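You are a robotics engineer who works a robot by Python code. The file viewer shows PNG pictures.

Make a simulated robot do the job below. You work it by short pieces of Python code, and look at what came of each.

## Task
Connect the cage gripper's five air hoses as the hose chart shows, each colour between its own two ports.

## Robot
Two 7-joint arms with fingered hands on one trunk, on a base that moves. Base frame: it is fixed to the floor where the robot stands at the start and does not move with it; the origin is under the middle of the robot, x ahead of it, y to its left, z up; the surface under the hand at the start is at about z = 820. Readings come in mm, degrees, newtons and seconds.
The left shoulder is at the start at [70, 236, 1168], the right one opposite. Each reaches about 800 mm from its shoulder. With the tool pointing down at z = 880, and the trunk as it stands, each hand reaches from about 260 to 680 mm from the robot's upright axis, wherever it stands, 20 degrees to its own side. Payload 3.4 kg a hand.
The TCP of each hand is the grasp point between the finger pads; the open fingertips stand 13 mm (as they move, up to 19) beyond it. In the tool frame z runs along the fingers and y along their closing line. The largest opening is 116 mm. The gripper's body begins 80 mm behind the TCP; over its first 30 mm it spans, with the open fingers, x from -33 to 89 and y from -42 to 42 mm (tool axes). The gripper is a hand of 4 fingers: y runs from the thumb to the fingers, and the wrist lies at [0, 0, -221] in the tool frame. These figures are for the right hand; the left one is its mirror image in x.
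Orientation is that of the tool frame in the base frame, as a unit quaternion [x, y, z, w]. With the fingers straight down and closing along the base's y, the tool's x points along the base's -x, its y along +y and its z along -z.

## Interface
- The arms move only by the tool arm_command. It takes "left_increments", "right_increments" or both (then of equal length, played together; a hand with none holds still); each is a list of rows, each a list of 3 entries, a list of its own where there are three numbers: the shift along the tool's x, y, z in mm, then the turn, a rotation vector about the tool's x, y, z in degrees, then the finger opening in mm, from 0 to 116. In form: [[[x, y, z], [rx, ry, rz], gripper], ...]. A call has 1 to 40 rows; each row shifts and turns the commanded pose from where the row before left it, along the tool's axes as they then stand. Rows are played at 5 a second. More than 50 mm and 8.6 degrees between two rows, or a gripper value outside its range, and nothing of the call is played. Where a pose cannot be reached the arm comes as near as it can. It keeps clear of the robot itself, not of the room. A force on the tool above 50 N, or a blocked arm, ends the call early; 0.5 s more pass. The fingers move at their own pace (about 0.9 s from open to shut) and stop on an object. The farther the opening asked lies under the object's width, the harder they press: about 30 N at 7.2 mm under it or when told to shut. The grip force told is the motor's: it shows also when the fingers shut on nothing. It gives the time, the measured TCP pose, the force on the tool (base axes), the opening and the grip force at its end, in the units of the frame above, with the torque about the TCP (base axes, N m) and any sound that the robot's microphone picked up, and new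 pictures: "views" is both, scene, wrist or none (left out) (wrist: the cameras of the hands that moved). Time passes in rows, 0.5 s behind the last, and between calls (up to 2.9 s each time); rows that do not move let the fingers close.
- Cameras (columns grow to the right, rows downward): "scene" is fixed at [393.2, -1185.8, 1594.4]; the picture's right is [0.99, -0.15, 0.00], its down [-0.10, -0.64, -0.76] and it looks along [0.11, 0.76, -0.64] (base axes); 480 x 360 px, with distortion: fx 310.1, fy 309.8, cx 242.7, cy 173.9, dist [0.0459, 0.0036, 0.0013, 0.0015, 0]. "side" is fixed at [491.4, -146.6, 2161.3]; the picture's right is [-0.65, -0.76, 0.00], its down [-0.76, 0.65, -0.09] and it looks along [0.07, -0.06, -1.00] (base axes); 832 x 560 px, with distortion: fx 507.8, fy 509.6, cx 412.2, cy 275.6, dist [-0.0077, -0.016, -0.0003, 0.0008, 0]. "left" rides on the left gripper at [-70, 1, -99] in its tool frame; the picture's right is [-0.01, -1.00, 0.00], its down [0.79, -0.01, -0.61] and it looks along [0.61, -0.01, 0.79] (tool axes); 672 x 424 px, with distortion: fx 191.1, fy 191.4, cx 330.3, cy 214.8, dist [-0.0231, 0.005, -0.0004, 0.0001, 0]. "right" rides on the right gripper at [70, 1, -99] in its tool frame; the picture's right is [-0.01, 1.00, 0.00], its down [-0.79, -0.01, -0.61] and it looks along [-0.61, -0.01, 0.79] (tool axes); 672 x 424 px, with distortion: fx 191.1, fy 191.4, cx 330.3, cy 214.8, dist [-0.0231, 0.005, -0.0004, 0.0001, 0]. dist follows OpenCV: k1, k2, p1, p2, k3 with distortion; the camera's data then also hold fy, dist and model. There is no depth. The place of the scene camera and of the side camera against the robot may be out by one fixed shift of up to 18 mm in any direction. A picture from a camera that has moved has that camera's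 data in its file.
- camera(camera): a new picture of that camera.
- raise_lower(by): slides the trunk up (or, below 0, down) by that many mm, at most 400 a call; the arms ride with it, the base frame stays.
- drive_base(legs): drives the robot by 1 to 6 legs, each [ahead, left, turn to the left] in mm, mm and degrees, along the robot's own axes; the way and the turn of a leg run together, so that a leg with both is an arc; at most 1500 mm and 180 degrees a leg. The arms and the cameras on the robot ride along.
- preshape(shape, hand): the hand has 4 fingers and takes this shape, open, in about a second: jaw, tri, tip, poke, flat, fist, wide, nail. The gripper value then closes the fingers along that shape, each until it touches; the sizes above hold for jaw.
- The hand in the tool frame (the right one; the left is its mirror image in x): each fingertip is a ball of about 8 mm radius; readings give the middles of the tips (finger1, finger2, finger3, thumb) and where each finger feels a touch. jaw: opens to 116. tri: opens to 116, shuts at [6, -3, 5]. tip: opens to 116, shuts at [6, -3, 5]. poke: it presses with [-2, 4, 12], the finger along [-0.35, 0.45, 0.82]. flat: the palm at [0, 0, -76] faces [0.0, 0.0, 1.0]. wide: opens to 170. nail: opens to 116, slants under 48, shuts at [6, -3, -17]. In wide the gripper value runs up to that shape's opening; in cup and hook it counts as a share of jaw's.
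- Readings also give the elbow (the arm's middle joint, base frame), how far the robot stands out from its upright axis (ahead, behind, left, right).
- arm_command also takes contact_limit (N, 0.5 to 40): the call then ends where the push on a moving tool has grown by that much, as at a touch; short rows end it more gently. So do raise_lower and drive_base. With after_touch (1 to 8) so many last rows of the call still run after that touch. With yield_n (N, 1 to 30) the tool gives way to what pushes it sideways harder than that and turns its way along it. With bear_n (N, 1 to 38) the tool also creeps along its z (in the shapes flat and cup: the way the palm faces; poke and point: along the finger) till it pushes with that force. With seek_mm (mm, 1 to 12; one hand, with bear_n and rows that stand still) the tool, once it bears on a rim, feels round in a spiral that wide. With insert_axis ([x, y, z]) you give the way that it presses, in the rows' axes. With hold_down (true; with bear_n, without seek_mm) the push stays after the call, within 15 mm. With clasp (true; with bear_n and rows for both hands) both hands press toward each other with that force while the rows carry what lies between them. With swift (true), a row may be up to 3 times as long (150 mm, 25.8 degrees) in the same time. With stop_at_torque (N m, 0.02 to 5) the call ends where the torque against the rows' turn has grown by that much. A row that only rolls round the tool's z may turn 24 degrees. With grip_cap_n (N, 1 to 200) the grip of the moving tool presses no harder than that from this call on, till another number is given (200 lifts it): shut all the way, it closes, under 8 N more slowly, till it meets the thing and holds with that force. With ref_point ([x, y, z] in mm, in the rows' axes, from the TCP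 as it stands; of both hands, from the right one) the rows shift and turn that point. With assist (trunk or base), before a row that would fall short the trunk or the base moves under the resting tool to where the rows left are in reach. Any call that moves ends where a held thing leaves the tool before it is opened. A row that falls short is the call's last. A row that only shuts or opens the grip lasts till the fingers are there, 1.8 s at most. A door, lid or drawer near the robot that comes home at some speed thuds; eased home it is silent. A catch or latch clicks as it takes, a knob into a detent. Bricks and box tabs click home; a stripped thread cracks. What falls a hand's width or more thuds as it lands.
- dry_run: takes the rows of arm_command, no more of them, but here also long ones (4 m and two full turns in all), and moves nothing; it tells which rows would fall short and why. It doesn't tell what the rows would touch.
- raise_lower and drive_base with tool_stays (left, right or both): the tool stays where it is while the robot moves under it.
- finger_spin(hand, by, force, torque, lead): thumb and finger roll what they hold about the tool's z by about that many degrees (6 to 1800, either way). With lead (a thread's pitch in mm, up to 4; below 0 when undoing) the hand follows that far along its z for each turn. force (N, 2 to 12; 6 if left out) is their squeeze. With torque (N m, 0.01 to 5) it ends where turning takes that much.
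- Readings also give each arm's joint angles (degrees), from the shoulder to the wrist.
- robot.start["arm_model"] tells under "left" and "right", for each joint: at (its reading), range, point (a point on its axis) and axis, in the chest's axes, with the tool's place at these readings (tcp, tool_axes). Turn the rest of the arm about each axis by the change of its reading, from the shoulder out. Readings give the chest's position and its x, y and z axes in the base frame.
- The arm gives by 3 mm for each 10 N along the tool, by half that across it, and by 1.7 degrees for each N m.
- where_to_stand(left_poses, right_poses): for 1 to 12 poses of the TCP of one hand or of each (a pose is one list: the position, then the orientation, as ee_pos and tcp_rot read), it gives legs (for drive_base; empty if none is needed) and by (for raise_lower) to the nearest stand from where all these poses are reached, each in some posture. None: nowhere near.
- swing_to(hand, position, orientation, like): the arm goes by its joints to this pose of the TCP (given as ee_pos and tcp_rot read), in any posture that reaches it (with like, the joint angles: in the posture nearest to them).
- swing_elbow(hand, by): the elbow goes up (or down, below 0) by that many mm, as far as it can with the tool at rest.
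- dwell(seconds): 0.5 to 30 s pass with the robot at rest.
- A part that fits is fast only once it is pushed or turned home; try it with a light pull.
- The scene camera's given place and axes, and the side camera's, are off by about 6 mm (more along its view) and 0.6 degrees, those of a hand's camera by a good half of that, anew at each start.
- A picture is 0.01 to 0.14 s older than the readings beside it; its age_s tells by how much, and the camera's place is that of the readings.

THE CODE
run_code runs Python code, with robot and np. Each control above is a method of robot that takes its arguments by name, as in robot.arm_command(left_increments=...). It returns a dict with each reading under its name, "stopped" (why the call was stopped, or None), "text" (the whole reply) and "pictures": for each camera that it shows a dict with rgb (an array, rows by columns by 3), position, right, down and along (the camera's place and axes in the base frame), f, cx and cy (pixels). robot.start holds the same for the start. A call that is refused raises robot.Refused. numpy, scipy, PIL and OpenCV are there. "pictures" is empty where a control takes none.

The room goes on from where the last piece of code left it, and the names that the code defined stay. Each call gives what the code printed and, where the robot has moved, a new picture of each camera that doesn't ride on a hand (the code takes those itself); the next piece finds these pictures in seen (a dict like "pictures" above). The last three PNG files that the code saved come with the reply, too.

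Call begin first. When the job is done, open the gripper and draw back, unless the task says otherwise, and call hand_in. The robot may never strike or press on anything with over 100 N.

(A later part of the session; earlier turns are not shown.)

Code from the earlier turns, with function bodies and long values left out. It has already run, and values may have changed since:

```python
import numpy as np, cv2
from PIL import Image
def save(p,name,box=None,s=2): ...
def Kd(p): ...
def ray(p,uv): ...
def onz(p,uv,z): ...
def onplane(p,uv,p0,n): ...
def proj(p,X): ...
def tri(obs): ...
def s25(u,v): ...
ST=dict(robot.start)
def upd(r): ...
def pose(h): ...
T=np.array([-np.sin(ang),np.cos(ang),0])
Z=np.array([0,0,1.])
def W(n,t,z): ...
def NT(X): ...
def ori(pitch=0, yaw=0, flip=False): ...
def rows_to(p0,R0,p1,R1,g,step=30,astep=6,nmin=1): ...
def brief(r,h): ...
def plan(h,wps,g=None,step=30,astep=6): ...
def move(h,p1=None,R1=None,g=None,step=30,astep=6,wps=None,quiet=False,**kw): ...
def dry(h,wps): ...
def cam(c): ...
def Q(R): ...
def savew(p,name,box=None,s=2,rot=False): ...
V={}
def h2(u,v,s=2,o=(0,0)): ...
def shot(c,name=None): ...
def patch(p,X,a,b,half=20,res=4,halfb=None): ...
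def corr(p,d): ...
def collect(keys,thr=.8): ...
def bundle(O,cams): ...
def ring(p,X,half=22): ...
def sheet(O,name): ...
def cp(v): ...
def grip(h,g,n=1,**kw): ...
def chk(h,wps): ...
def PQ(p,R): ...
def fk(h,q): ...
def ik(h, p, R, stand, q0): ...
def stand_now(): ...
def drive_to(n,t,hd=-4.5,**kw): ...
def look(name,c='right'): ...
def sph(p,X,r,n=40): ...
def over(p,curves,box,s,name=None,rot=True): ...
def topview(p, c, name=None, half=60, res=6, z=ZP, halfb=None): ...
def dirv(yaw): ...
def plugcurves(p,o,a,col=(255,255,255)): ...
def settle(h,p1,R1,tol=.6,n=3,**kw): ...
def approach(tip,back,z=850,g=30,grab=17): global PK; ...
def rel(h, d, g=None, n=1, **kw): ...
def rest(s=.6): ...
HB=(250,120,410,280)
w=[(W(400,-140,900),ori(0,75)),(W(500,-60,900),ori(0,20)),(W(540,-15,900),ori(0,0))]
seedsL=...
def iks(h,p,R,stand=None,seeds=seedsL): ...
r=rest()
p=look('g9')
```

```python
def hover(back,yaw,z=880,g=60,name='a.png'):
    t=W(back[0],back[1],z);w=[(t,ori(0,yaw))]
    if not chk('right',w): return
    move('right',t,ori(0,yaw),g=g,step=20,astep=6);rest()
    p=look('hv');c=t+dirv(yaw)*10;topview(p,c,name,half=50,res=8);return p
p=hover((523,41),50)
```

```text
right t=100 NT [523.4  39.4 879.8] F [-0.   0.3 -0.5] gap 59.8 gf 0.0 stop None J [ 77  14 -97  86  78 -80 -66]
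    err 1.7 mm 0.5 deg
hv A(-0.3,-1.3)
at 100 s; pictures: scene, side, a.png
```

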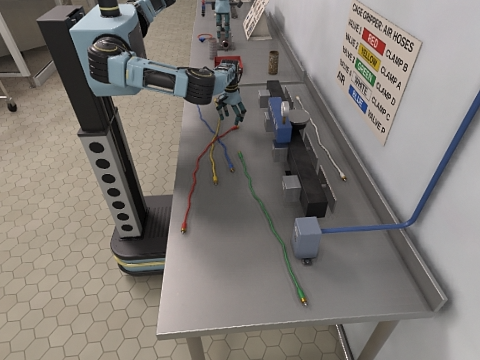

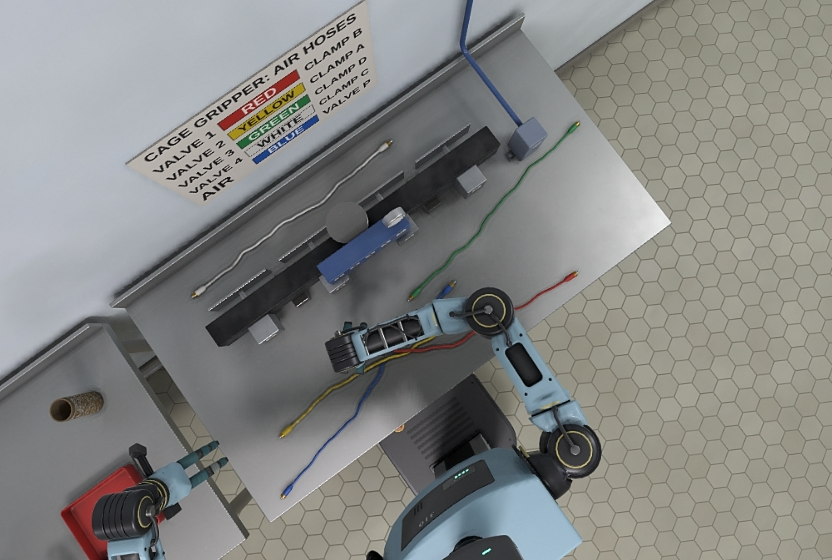

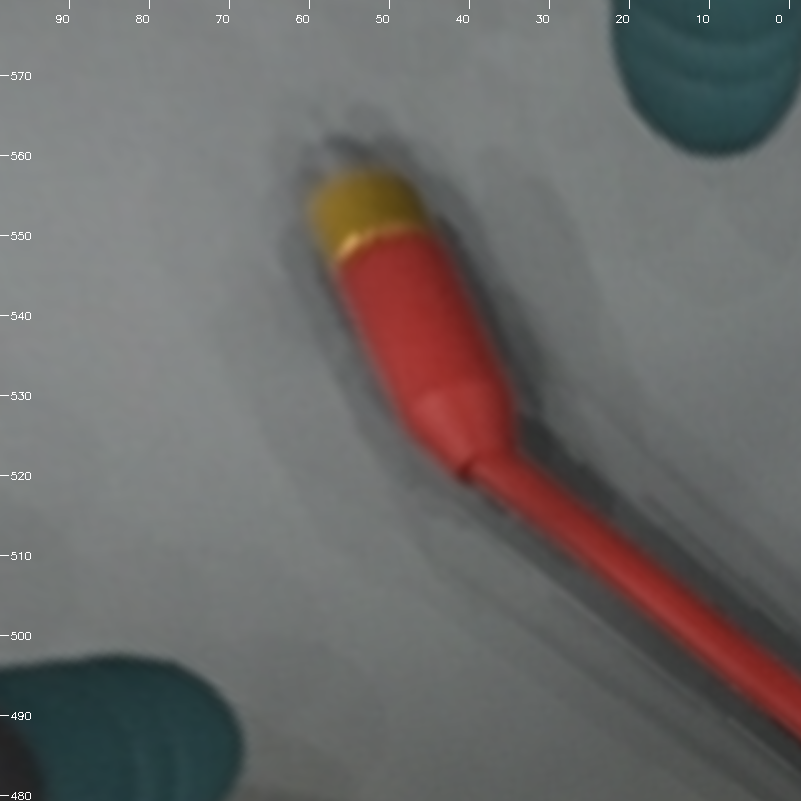

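```python
def down_close(bear=5,g0=22,g=0,**kw):
    t=PK['tcp'].copy();t[2]=838;R=ori(0,PK['yaw'])
    p,_=pose('right');rel('right',t-p,n=4);rest()
    p,_=pose('right');d=t-p;d[2]=0
    rel('right',d,g=g0,n=3)
    r=rel('right',np.zeros(3),n=6,bear_n=bear);brief(r,'right');print(r['right_fingertips'])
approach((562.5,56.7),(520.5,38.3),g=34);rest()
p=look('g2');over(p,plugcurves(p,PK['o'],PK['a']),HB,6,'a.png')
down_close(g0=28)
p=look('g3');over(p,plugcurves(p,PK['o'],PK['a']),HB,6,'b.png');
```

```text
yaw 23.657996998762705 len 45.85368033211729
right t=102 NT [522.1  39.7 849.4] F [ 0.4 -0.3  0.2] gap 33.8 gf 0.0 stop None J [ 74  13 -98  84  75 -78 -39]
    err 2.1 mm 0.3 deg
settled [520.9  38.5 850. ] err [0.3 0.1 0. ] 0.18 deg
g2 
right t=108 NT [519.1  38.2 834.3] F [0.5 0.6 5.3] gap 28.4 gf 0.1 stop None J [ 72  13 -98  83  74 -76 -40]
   > right_touch: [-, [-18.1, 24.1, 13.7], [-18.5, -24.3, 13.5], [20.9, -24.1, 13.6]]
[[19.3, 20.8, 5.4], [-19.1, 22.4, 6.4], [-19.2, -21.6, 4.4], [18.3, -21.6, 4.0]]
g3
at 108 s; pictures: scene, side, a.png, b.png
```

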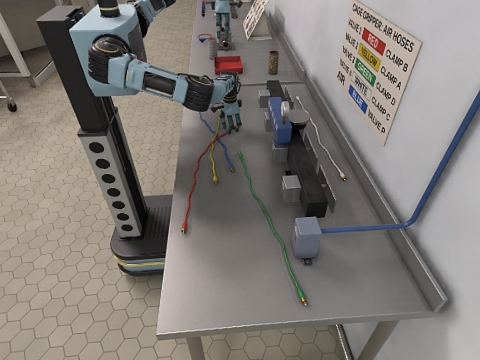

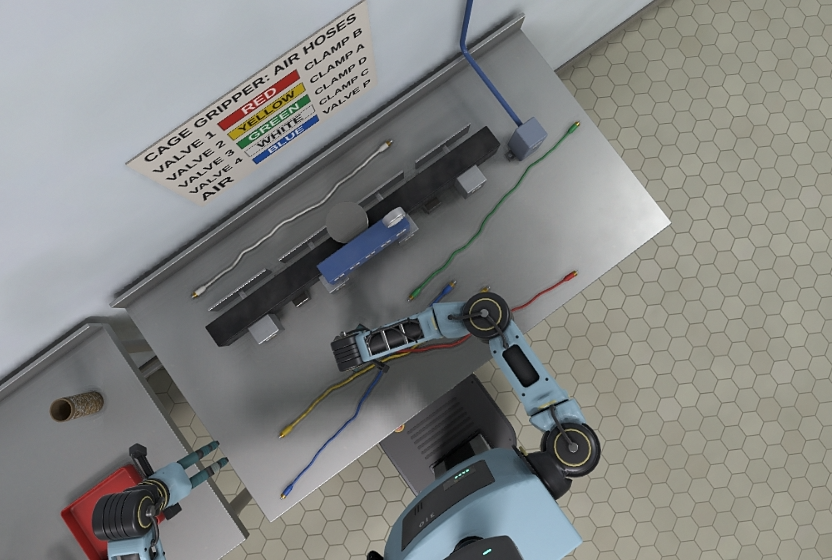

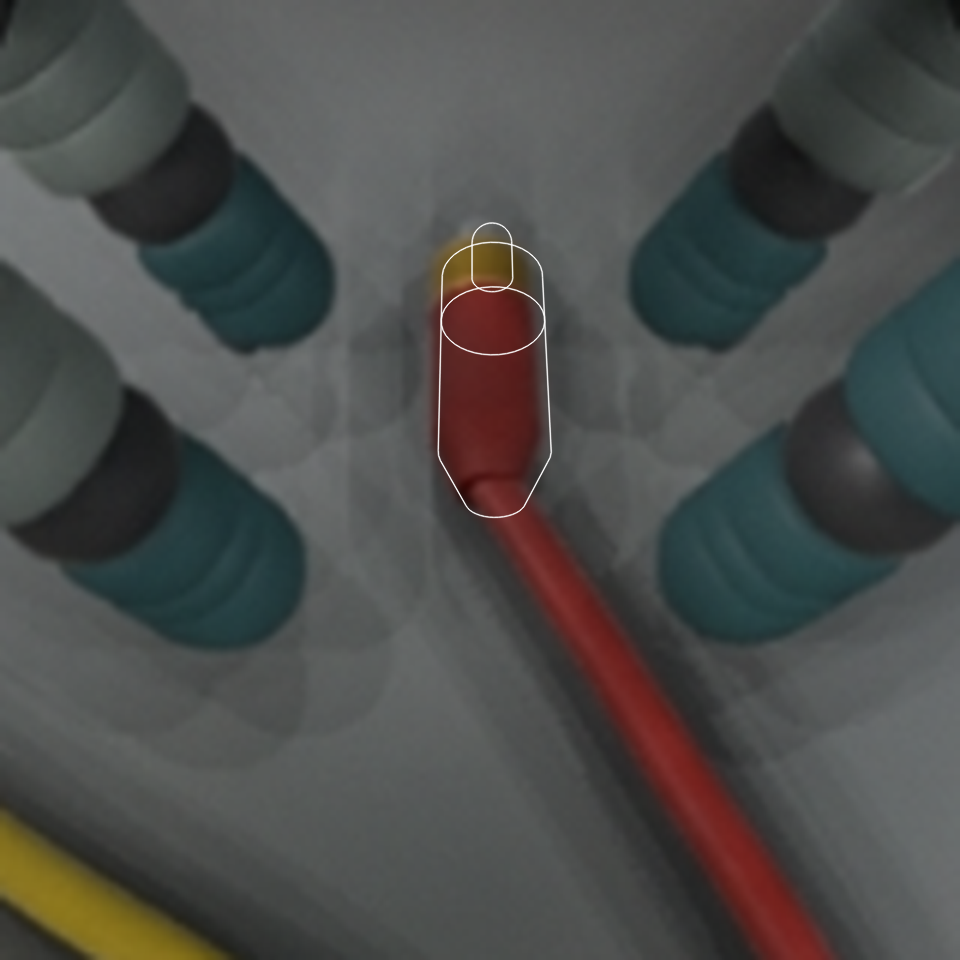

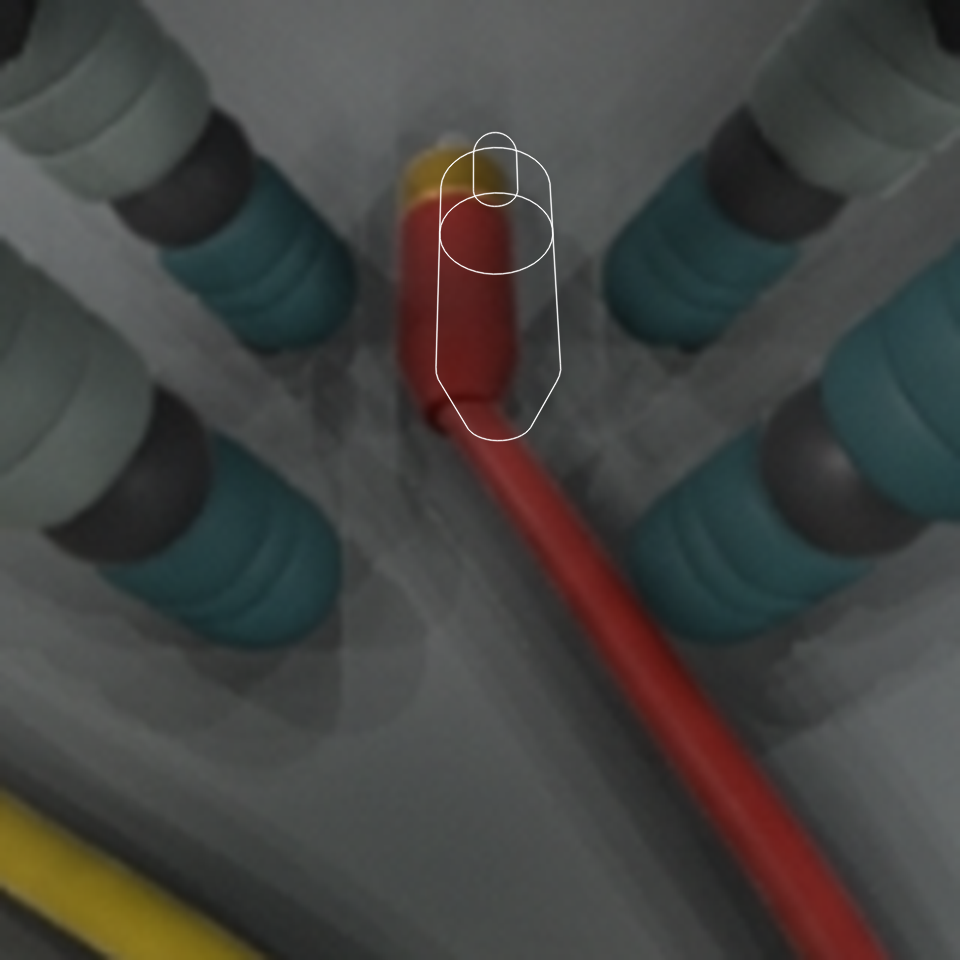

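```python
def tips(h='right'):
    print('   tips',ST[h+'_fingertips'],'touch',[l for l in ST['text'].split('\n') if l.startswith(h+'_touch')])
r=grip('right',18,4,bear_n=5);brief(r,'right');tips()
p=look('g3');over(p,[],HB,6,'a.png')
r=grip('right',0,6,bear_n=5);brief(r,'right');tips()
p=look('g4');over(p,[],HB,6,'b.png');
```

```text
right t=110 NT [520.7  38.4 833.2] F [-0.7  0.   5.2] gap 16.0 gf 0.8 stop None J [ 72  13 -98  83  73 -76 -40]
   > right_touch: [-, [-16.7, 9.9, 8.3], [-19.2, -8.7, 6.5], [20.4, -14.2, 13.1]]
   tips [[18.8, 11.1, 3.2], [-18.6, 14.3, 4.5], [-18.3, -14.3, 3.5], [19.7, -12.9, 2.8]] touch ['right_touch: [-, [-16.7, 9.9, 8.3], [-19.2, -8.7, 6.5], [20.4, -14.2, 13.1]]']
g3 
right t=111 NT [520.5  38.6 833.3] F [ 0.2 -1.4  5.3] gap 13.2 gf 29.7 stop None J [ 72  13 -98  83  73 -76 -40]
   > right_touch: [-, [-18.1, 7.1, 4.7], [-18.7, -7.0, 5.4], -]
   tips [[18.9, 8.0, 2.2], [-18.6, 12.4, 3.4], [-19.2, -10.8, 2.8], [18.5, -10.9, 3.5]] touch ['right_touch: [-, [-18.1, 7.1, 4.7], [-18.7, -7.0, 5.4], -]']
g4
at 111 s; pictures: scene, side, a.png, b.png
```

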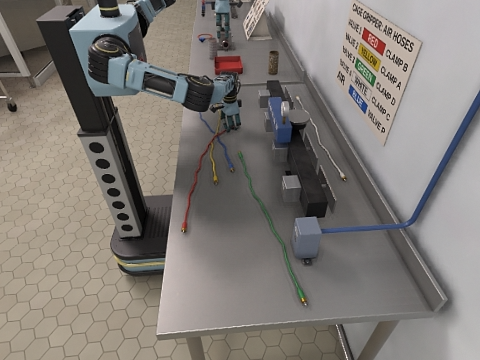

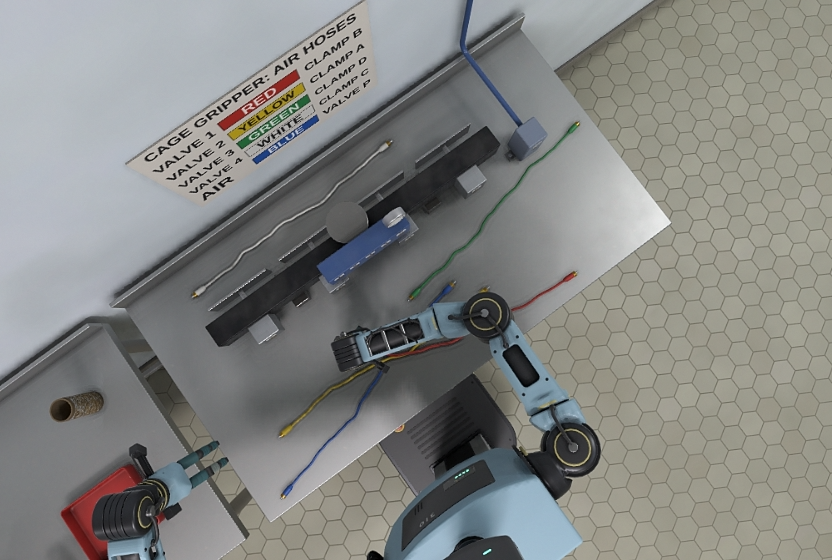

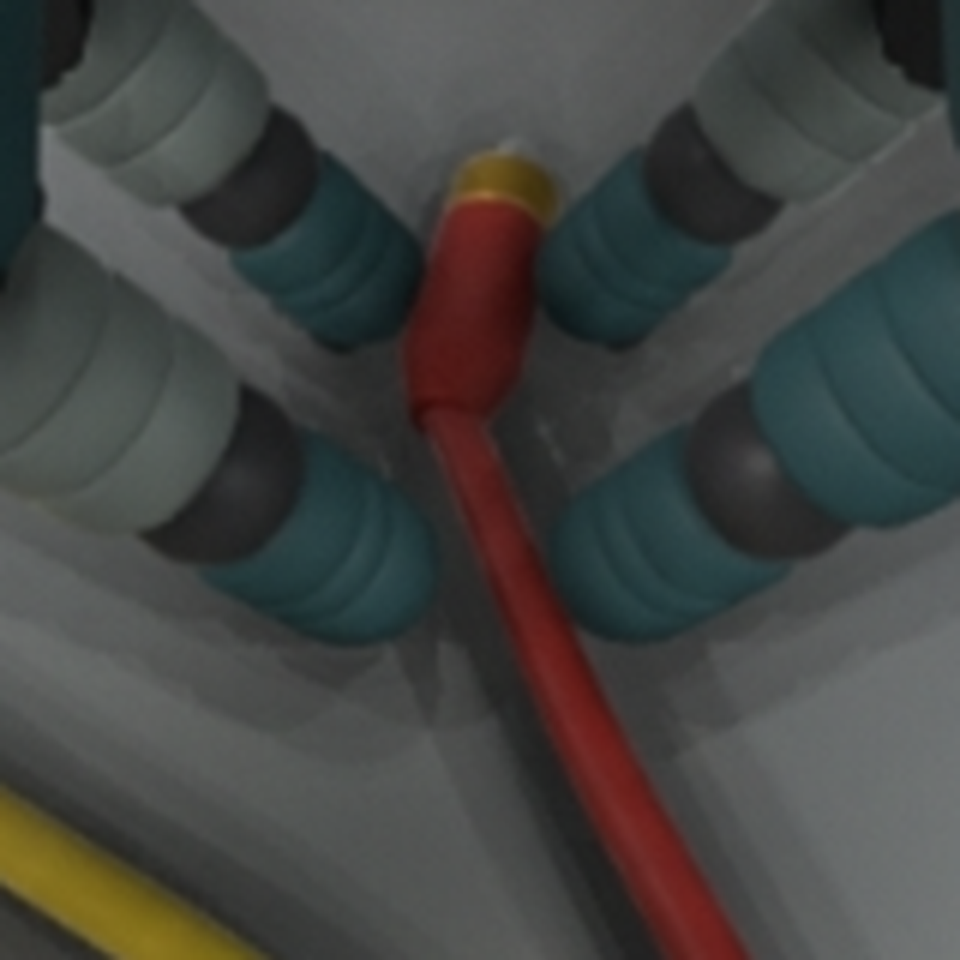

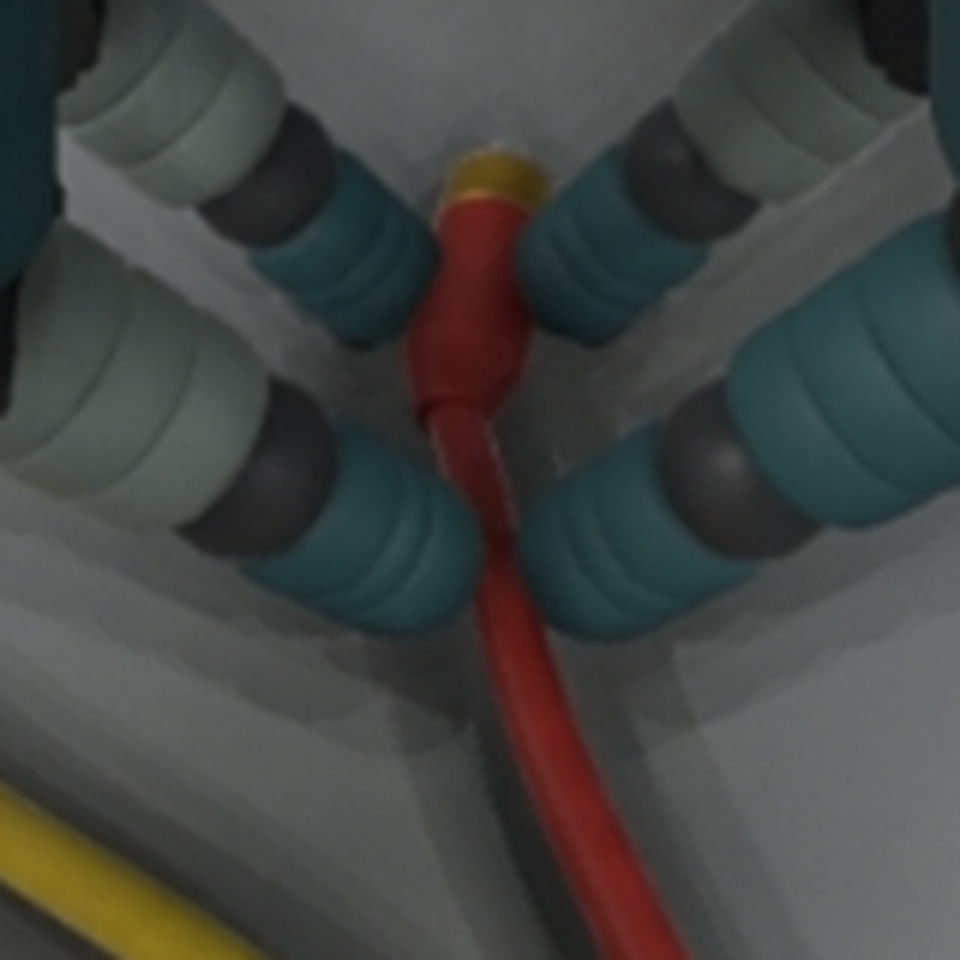

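```python
r=rel('right',Z*55,n=7);r=rest();brief(r,'right');tips()
move('right',W(540,-15,890),ori(0,8),step=12,astep=4);r=rest();tips()
p=look('g5');over(p,[],HB,6,'a.png')
pL,RL=W(480,330,1030),ori(25,-30,True)
iks('left',pL,RL)
```

```text
right t=114 NT [519.7  38.2 887.3] F [ 0.4  0.1 -0.1] gap 13.1 gf 29.6 stop None J [ 76  15 -94  88  77 -82 -38]
   > right_touch: [-, [-17.3, 7.1, 5.2], [-19.2, -6.7, 5.3], -]
   tips [[18.9, 8.0, 2.2], [-18.8, 11.3, 3.4], [-19.2, -10.8, 2.8], [18.5, -10.9, 3.5]] touch ['right_touch: [-, [-17.3, 7.1, 5.2], [-19.2, -6.7, 5.3], -]']
right t=115 NT [541.5 -15.1 889.1] F [ 0.4 -0.3 -0.2] gap 13.1 gf 29.9 stop None J [ 76  23 -92  91  76 -82 -29]
   > right_touch: [-, [-18.5, 7.0, 4.4], [-19.4, -7.2, 4.6], -]
    err 1.8 mm 0.2 deg
   tips [[18.9, 8.0, 2.2], [-18.8, 11.3, 3.4], [-19.2, -10.8, 2.8], [18.5, -10.9, 3.5]] touch ['right_touch: [-, [-17.8, 7.0, 6.1], [-19.1, -7.5, 5.3], -]']
g5 C(-1.8,0.2) B(-0.4,-0.0) A(1.7,-0.8) 4(-1.2,0.6) P(-1.3,0.7)
    [ 42. 100. -43. 136. -89.  59.  99.] m 8 [ 144.  541. 1260.]
    [ 46.  99. -47. 136.  90. -60. -81.] m 8 [ 144.  542. 1255.]
    [-21.  74.  27. 136.  80. -80. -82.] m 8 [ 149.  534. 1156.]
    [ -22.   74.   28.  136. -100.   80.   98.] m 8 [ 149.  535. 1159.]
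at 116 s; pictures: scene, side, a.png
```

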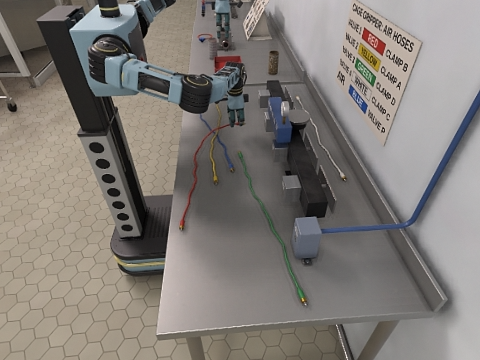

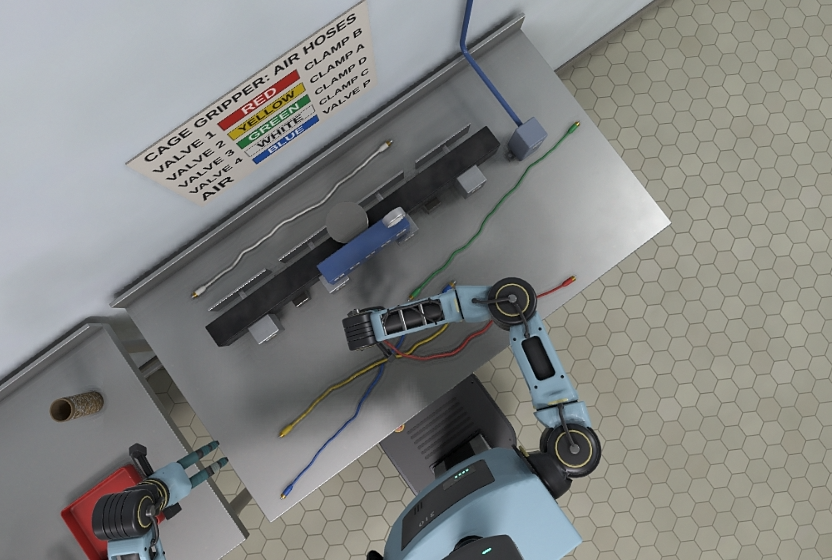

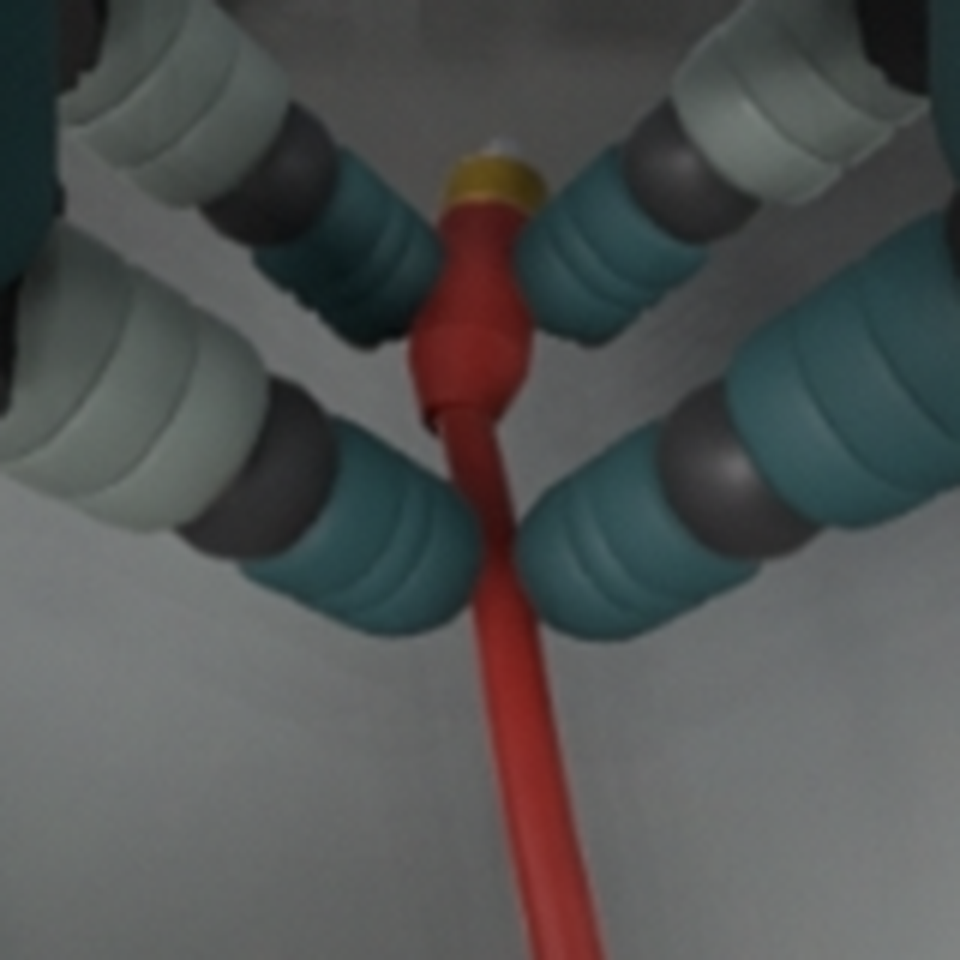

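```python
w=[(W(500,330,1030),ori(0,-90,True)),(W(560,230,950),ori(20,-10,True))]
if chk('left',w):
    move('left',wps=w);rest();savew(look('l1','left'),'a.png',rot=True)
    w=[(W(560,200,990),ori(10,-40,True))]
    if chk('left',w): move('left',wps=w);rest();look('l2','left')
    w=[(W(570,180,900),ori(35,-30,True))]
    if chk('left',w): move('left',wps=w);rest();savew(look('l3','left'),'b.png',rot=True)
    w=[(W(555,90,880),ori(45,-80,True))]
    if chk('left',w): move('left',wps=w);rest();savew(look('l4','left'),'c.png',rot=True)
```

```text
left t=122 NT [560.3 228.  947.9] F [ 0.6 -0.2  0.3] gap 115.1 gf 0.1 stop None J [  90   59 -103  120 -114   67  146]
   > right_touch: [-, [-18.0, 6.7, 4.6], [-18.6, -6.9, 5.1], -]
    err 2.9 mm 0.2 deg
l1 A(3.8,-0.2) 1(-0.5,0.5) 2(-1.5,0.1) 3(-0.4,-0.1)
left t=125 NT [559.  199.7 988.7] F [-0.1  0.2  0.6] gap 115.1 gf 0.0 stop None J [ 94  51 -98 109 -92  75 108]
   > right_touch: [-, [-17.6, 7.3, 5.6], [-18.8, -6.7, 4.6], -]
    err 1.7 mm 0.3 deg
l2 A(4.0,1.8)
left t=127 NT [570.6 180.8 900.6] F [-0.3 -0.5  0. ] gap 115.1 gf 0.0 stop None J [  77   59 -104  119 -135   45  138]
   > right_touch: [-, [-18.5, 6.9, 4.7], [-19.3, -6.6, 4.9], -]
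    err 1.1 mm 0.3 deg
l3 A(3.3,-0.9)
left t=130 NT [555.2  87.6 879.5] F [-0.1 -0.8 -0.2] gap 115.1 gf 0.1 stop None J [  75   48 -104   99  -68   30   38]
   > right_touch: [-, [-18.7, 6.1, 4.8], [-19.3, -6.2, 4.5], -]
    err 2.5 mm 0.3 deg
l4 B(4.2,0.5) 1(3.0,-0.3)
at 130 s; pictures: scene, side, a.png, b.png, c.png
```

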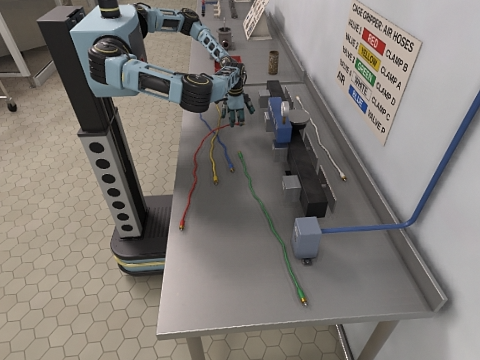

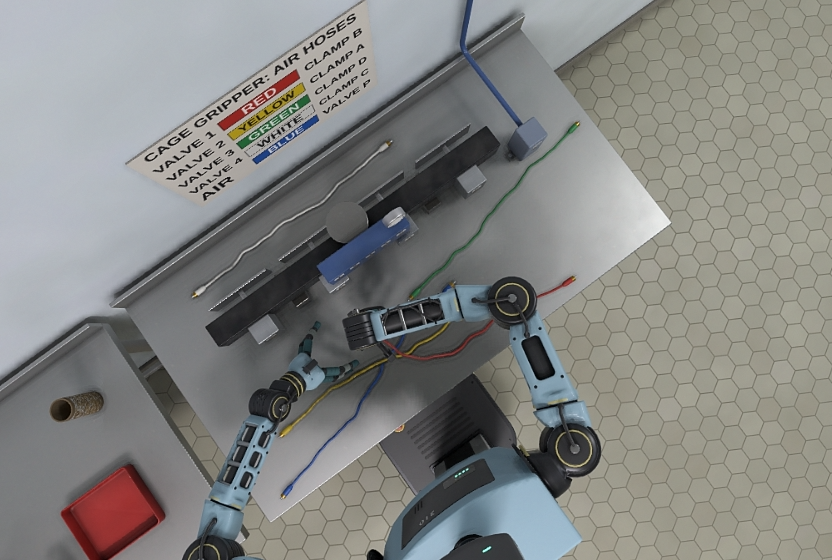

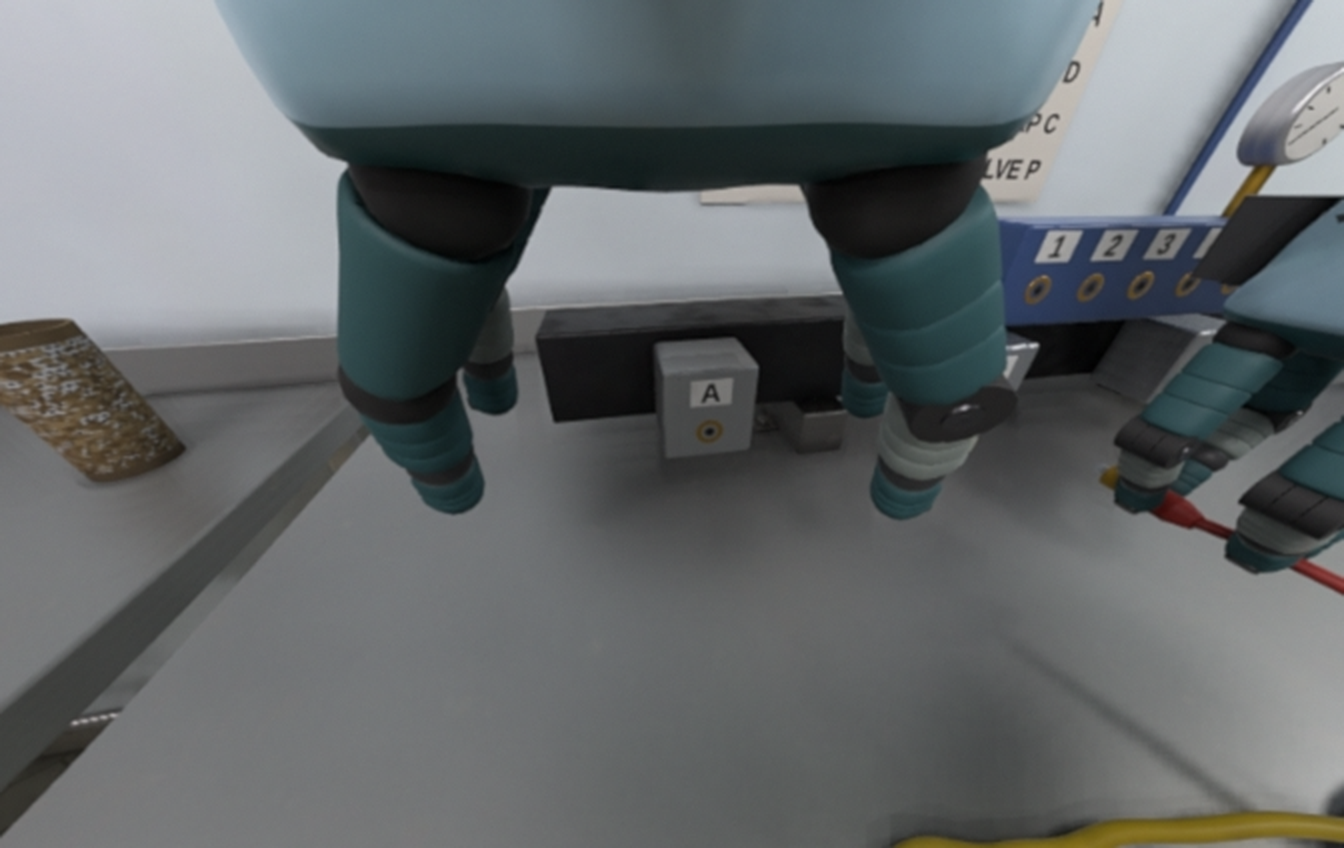

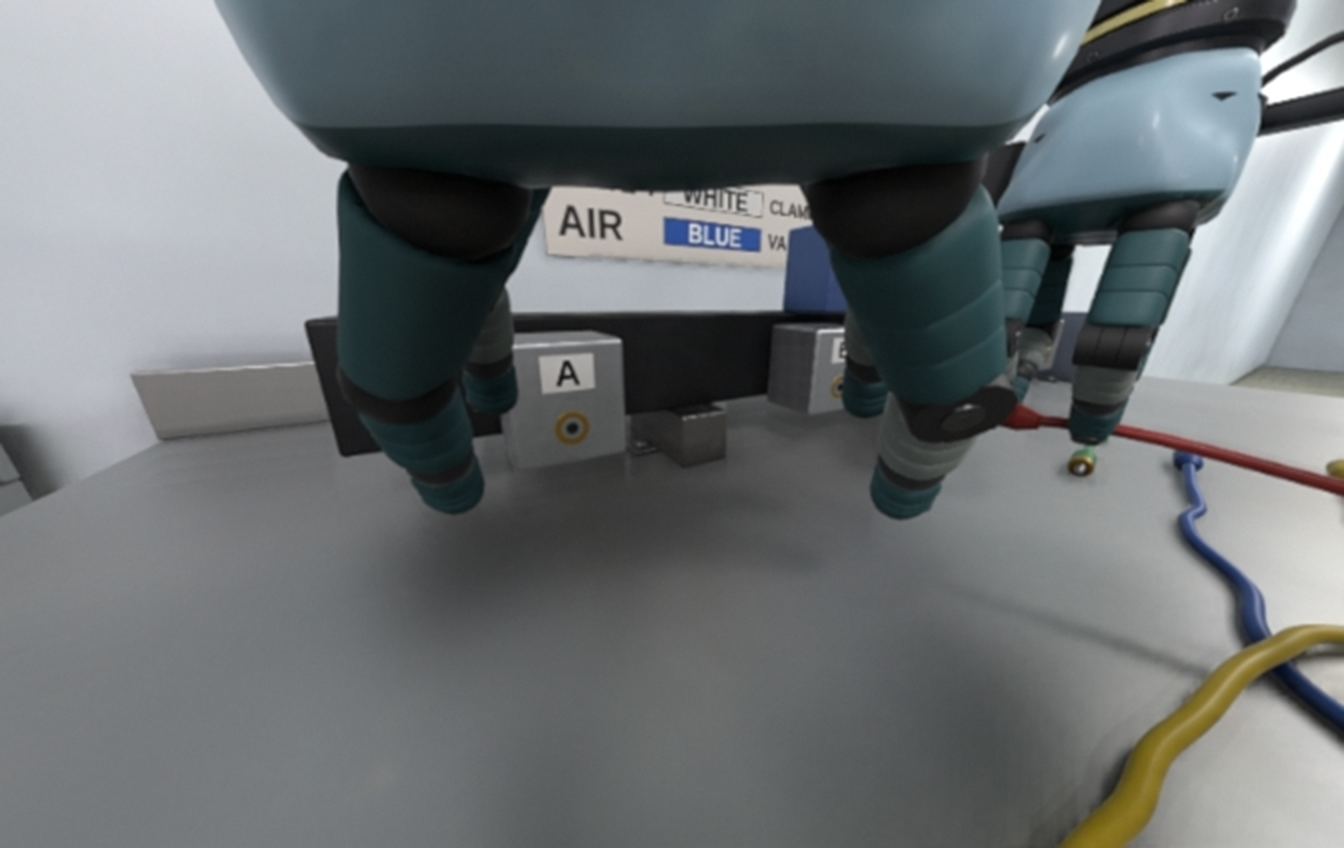

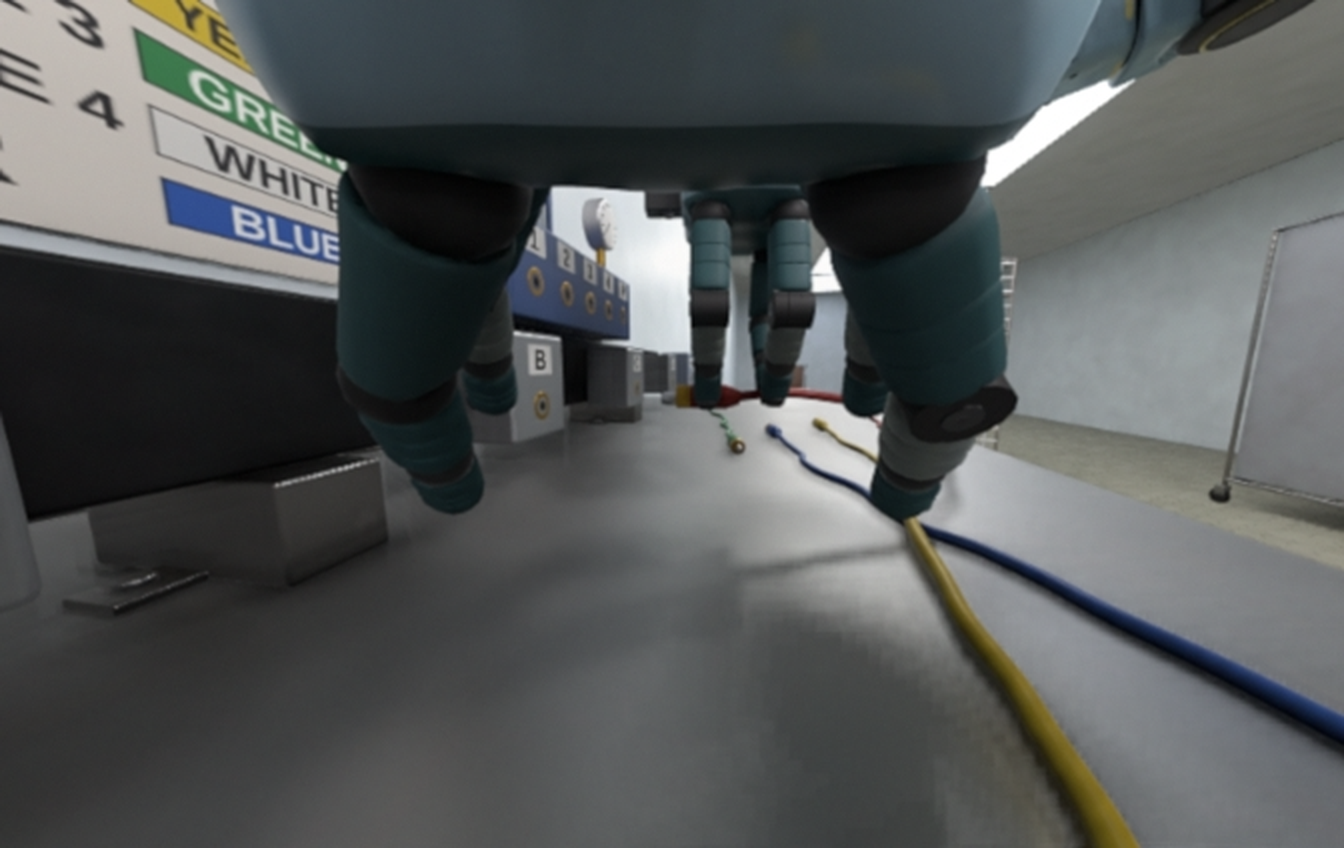

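```python
w=[(W(555,110,980),ori(40,-80,True))]
if chk('left',w): move('left',wps=w);rest();savew(look('l5','left'),'a.png',rot=True)
keys=[k for k in V if k[0] in'rl' or k in('g5','g7','g9')]
O=collect(keys,.78);bundle(O,['right','left'])
tp,tR=pose('right')
def toolview(p,name,c=(0,0,-90),half=110,res=4,halfb=130):
    im=patch(p,tp+tR@np.array(c,float),tR[:,0],tR[:,2],half,res,halfb).copy()
    for x in range(-100,101,20):
        u=int((x-c[0]+half)*res);cv2.line(im,(u,0),(u,10),(255,255,0));cv2.putText(im,str(x),(u-10,24),0,.4,(255,255,0))
    for z in range(-220,41,20):
        v=int((z-c[2]+halfb)*res);cv2.line(im,(0,v),(10,v),(255,255,0));cv2.putText(im,str(z),(12,v+4),0,.4,(255,255,0))
    Image.fromarray(im).save(name)
toolview(cp('l5'),'b.png')
Image.fromarray(patch(cp('r7'),W(675,-118,980),-T,-Z,140,4,70)).save('c.png')
```

```text
left t=132 NT [557.4 111.1 979.6] F [ 0.1 -0.2  0.2] gap 115.1 gf 0.1 stop None J [  90   54 -103  107  -70   43   50]
   > right_touch: [-, [-18.3, 7.7, 5.0], [-19.2, -7.4, 5.5], -]
    err 2.7 mm 0.3 deg
l5 B(3.0,1.4)
AIR [ 669.2 -617.7  876.5] 5
D [ 668.8 -431.4  875.6] 6
C [ 667.5 -223.1  875.5] 10
B [664.2 -15.4 876.2] 11
A [661.5 191.  876.7] 11
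1 [674.4 -31.3 955.9] 7
2 [674.9 -75.2 956. ] 5
3 [ 675.5 -119.2  956.2] 5
4 [ 677.1 -163.1  955.7] 6
P [ 677.5 -207.1  955.5] 7
right [1.19, -4.11, 3.13, -0.11, 0.17, -0.13] [0.69, 0.82, 0.4, 0.1, 0.05, 0.04]
left [-1.81, 1.1, 1.15, 0.15, 0.02, -0.06] [1.31, 1.48, 0.89, 0.31, 0.19, 0.08]
g5 5 [1.33, -0.2] [1.17, 0.49]
g7 4 [-0.04, 0.24] [0.28, 0.08]
g9 3 [-0.69, -0.38] [0.23, 0.05]
l1 4 [-0.07, -0.01] [0.16, 0.1]
l2 1 [-0.08, -0.09] [0.0, 0.0]
l3 1 [0.36, 0.16] [0.0, 0.0]
l4 2 [-0.06, -0.01] [0.1, 0.04]
r1 8 [-0.41, -0.21] [0.32, 0.14]
r2 7 [0.19, 0.19] [0.08, 0.22]
r3 5 [0.19, -0.21] [0.1, 0.13]
r4 2 [-0.36, 0.19] [0.09, 0.34]
r5 7 [-0.18, 0.44] [0.21, 0.22]
r6 7 [-0.36, 0.01] [0.38, 0.39]
r7 9 [0.38, -0.13] [0.34, 0.23]
r8 5 [-0.15, 0.2] [0.12, 0.3]
r9 3 [0.51, -0.35] [0.34, 0.43]
at 132 s; pictures: scene, side, a.png, b.png, c.png
```

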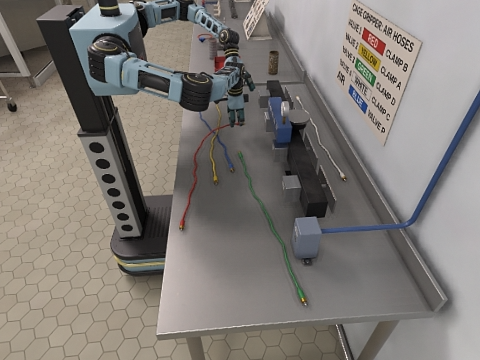

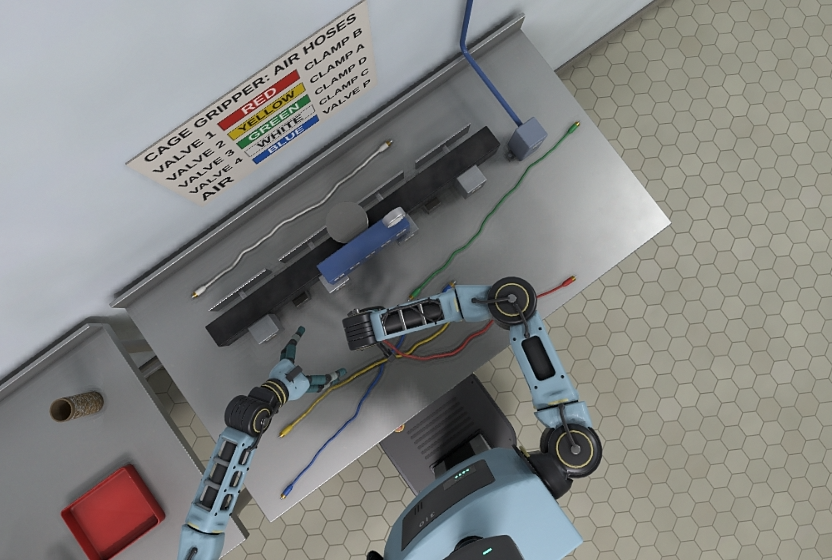

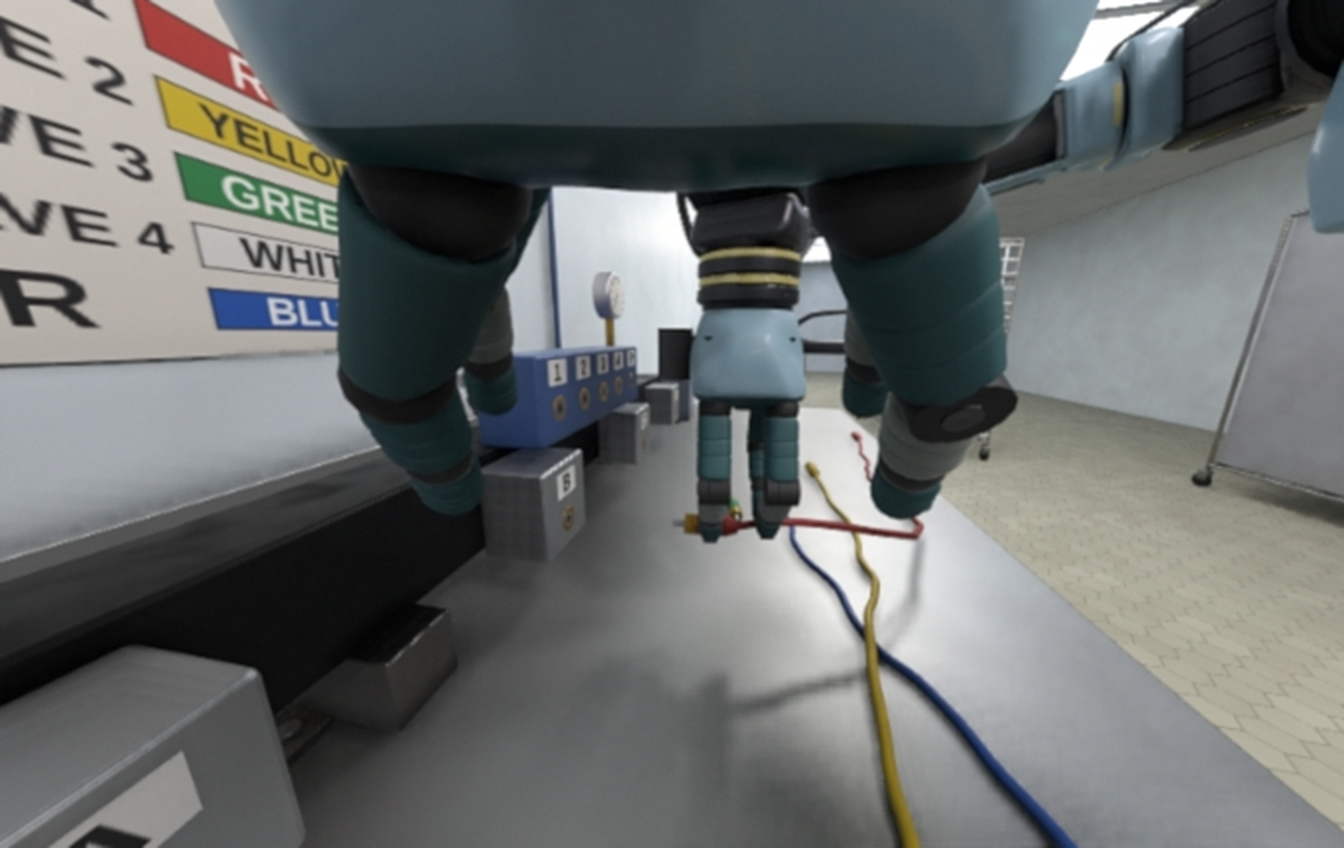

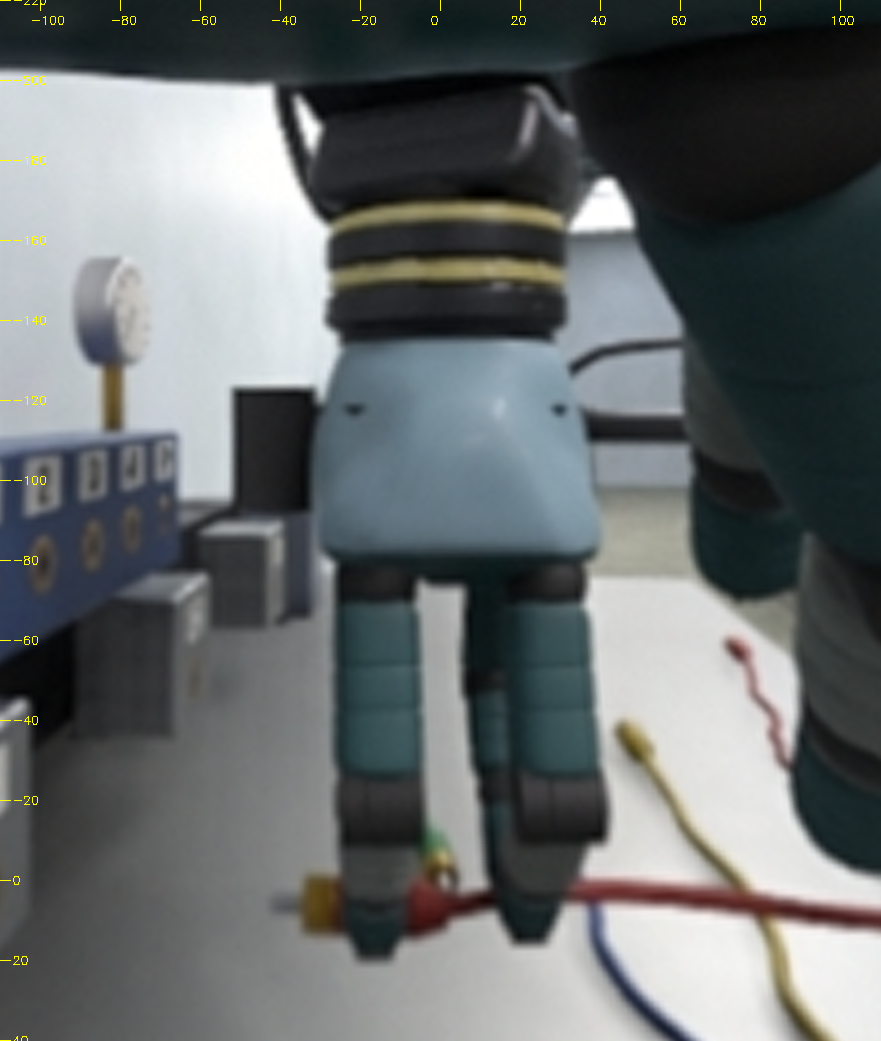

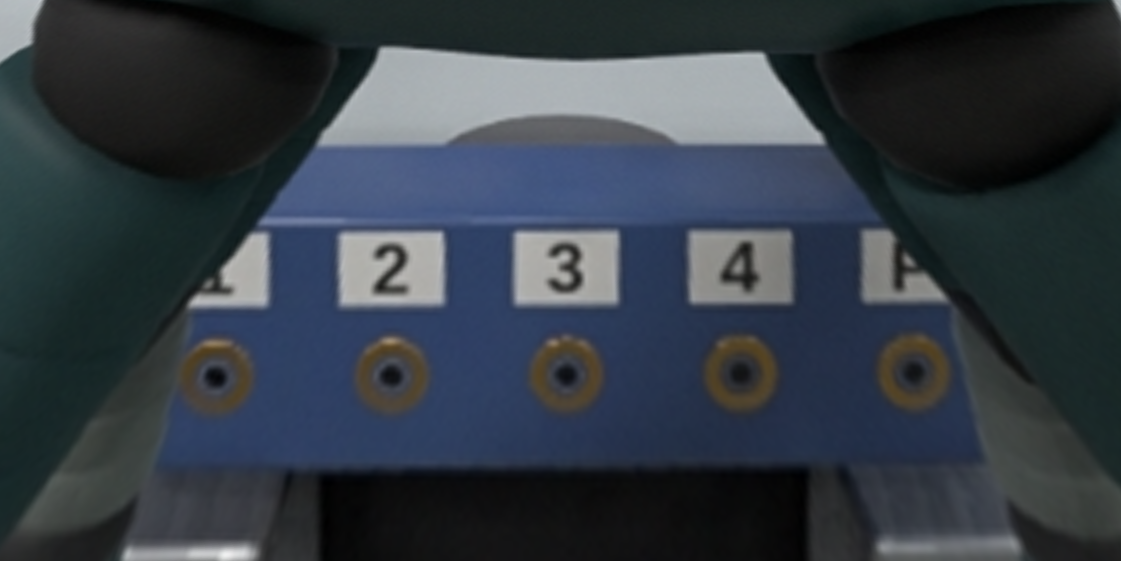

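```python
w=[(W(565,70,880),ori(47,-85,True))]
if chk('left',w): move('left',wps=w);rest()
pl=look('l6','left');pr=look('g6')
tp,tR=pose('right')
def unrot(u,v,box=HB,s=6): return np.array([box[2]-(u+.5)/s-.5,box[3]-(v+.5)/s-.5])
def intool(p,uv,z):
    tp,tR=p['tcp'];return tR.T@(onplane(p,uv,tp+tR[:,2]*z,tR[:,2])-tp)
def inhand(p,arc,tail,z0=6,pitch=0):
    # arc: top middle of the collar's front edge; tail: middle of the sleeve's rear end (6x turned picture)
    B=intool(p,unrot(*tail),z0+np.radians(pitch)*18);A=intool(p,unrot(*arc),z0-6.9-np.radians(pitch)*18);A[2]+=6.9
    a=(A-B)/np.linalg.norm(A-B);print('front',A,'tail',B,'len %.1f'%np.linalg.norm(A-B),'yaw %.1f'%np.degrees(np.arctan2(a[1],-a[0])))
    return A,a
def showhand(p,o,a,box=HB,s=6,name='a.png',tcp=None):
    tp,tR=tcp or pose('right');return over(p,plugcurves(p,tp+tR@o,tR@a),box,s,name)
o,a=inhand(pr,(497,156),(463,420))
showhand(pr,o,a)
def boxat(p,X,hw=60,hh=40):
    u=proj(p,X);return (int(u[0]-hw),int(u[1]-hh),int(u[0]+hw),int(u[1]+hh))
showhand(pl,o,a,boxat(pl,tp+tR@np.array([-15,0,6]),55,35),10,'b.png');
```

```text
left t=134 NT [565.6  72.4 880.7] F [-0.  -0.6  0.5] gap 115.1 gf 0.1 stop None J [ 71  43 -99  91 -62  35  28]
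   > right_touch: [-, [-18.8, 6.8, 5.3], [-19.3, -7.1, 4.9], -]
    err 2.6 mm 0.4 deg
l6 B(1.6,-2.0) 2(1.0,-2.6)
g6 C(-1.8,-0.0) B(-0.4,-0.2) 4(-1.1,0.3) P(-1.2,0.5)
front [-33.8  -1.7   6. ] tail [0.7 2.6 6. ] len 34.8 yaw -7.0
at 134 s; pictures: scene, side, a.png, b.png
```

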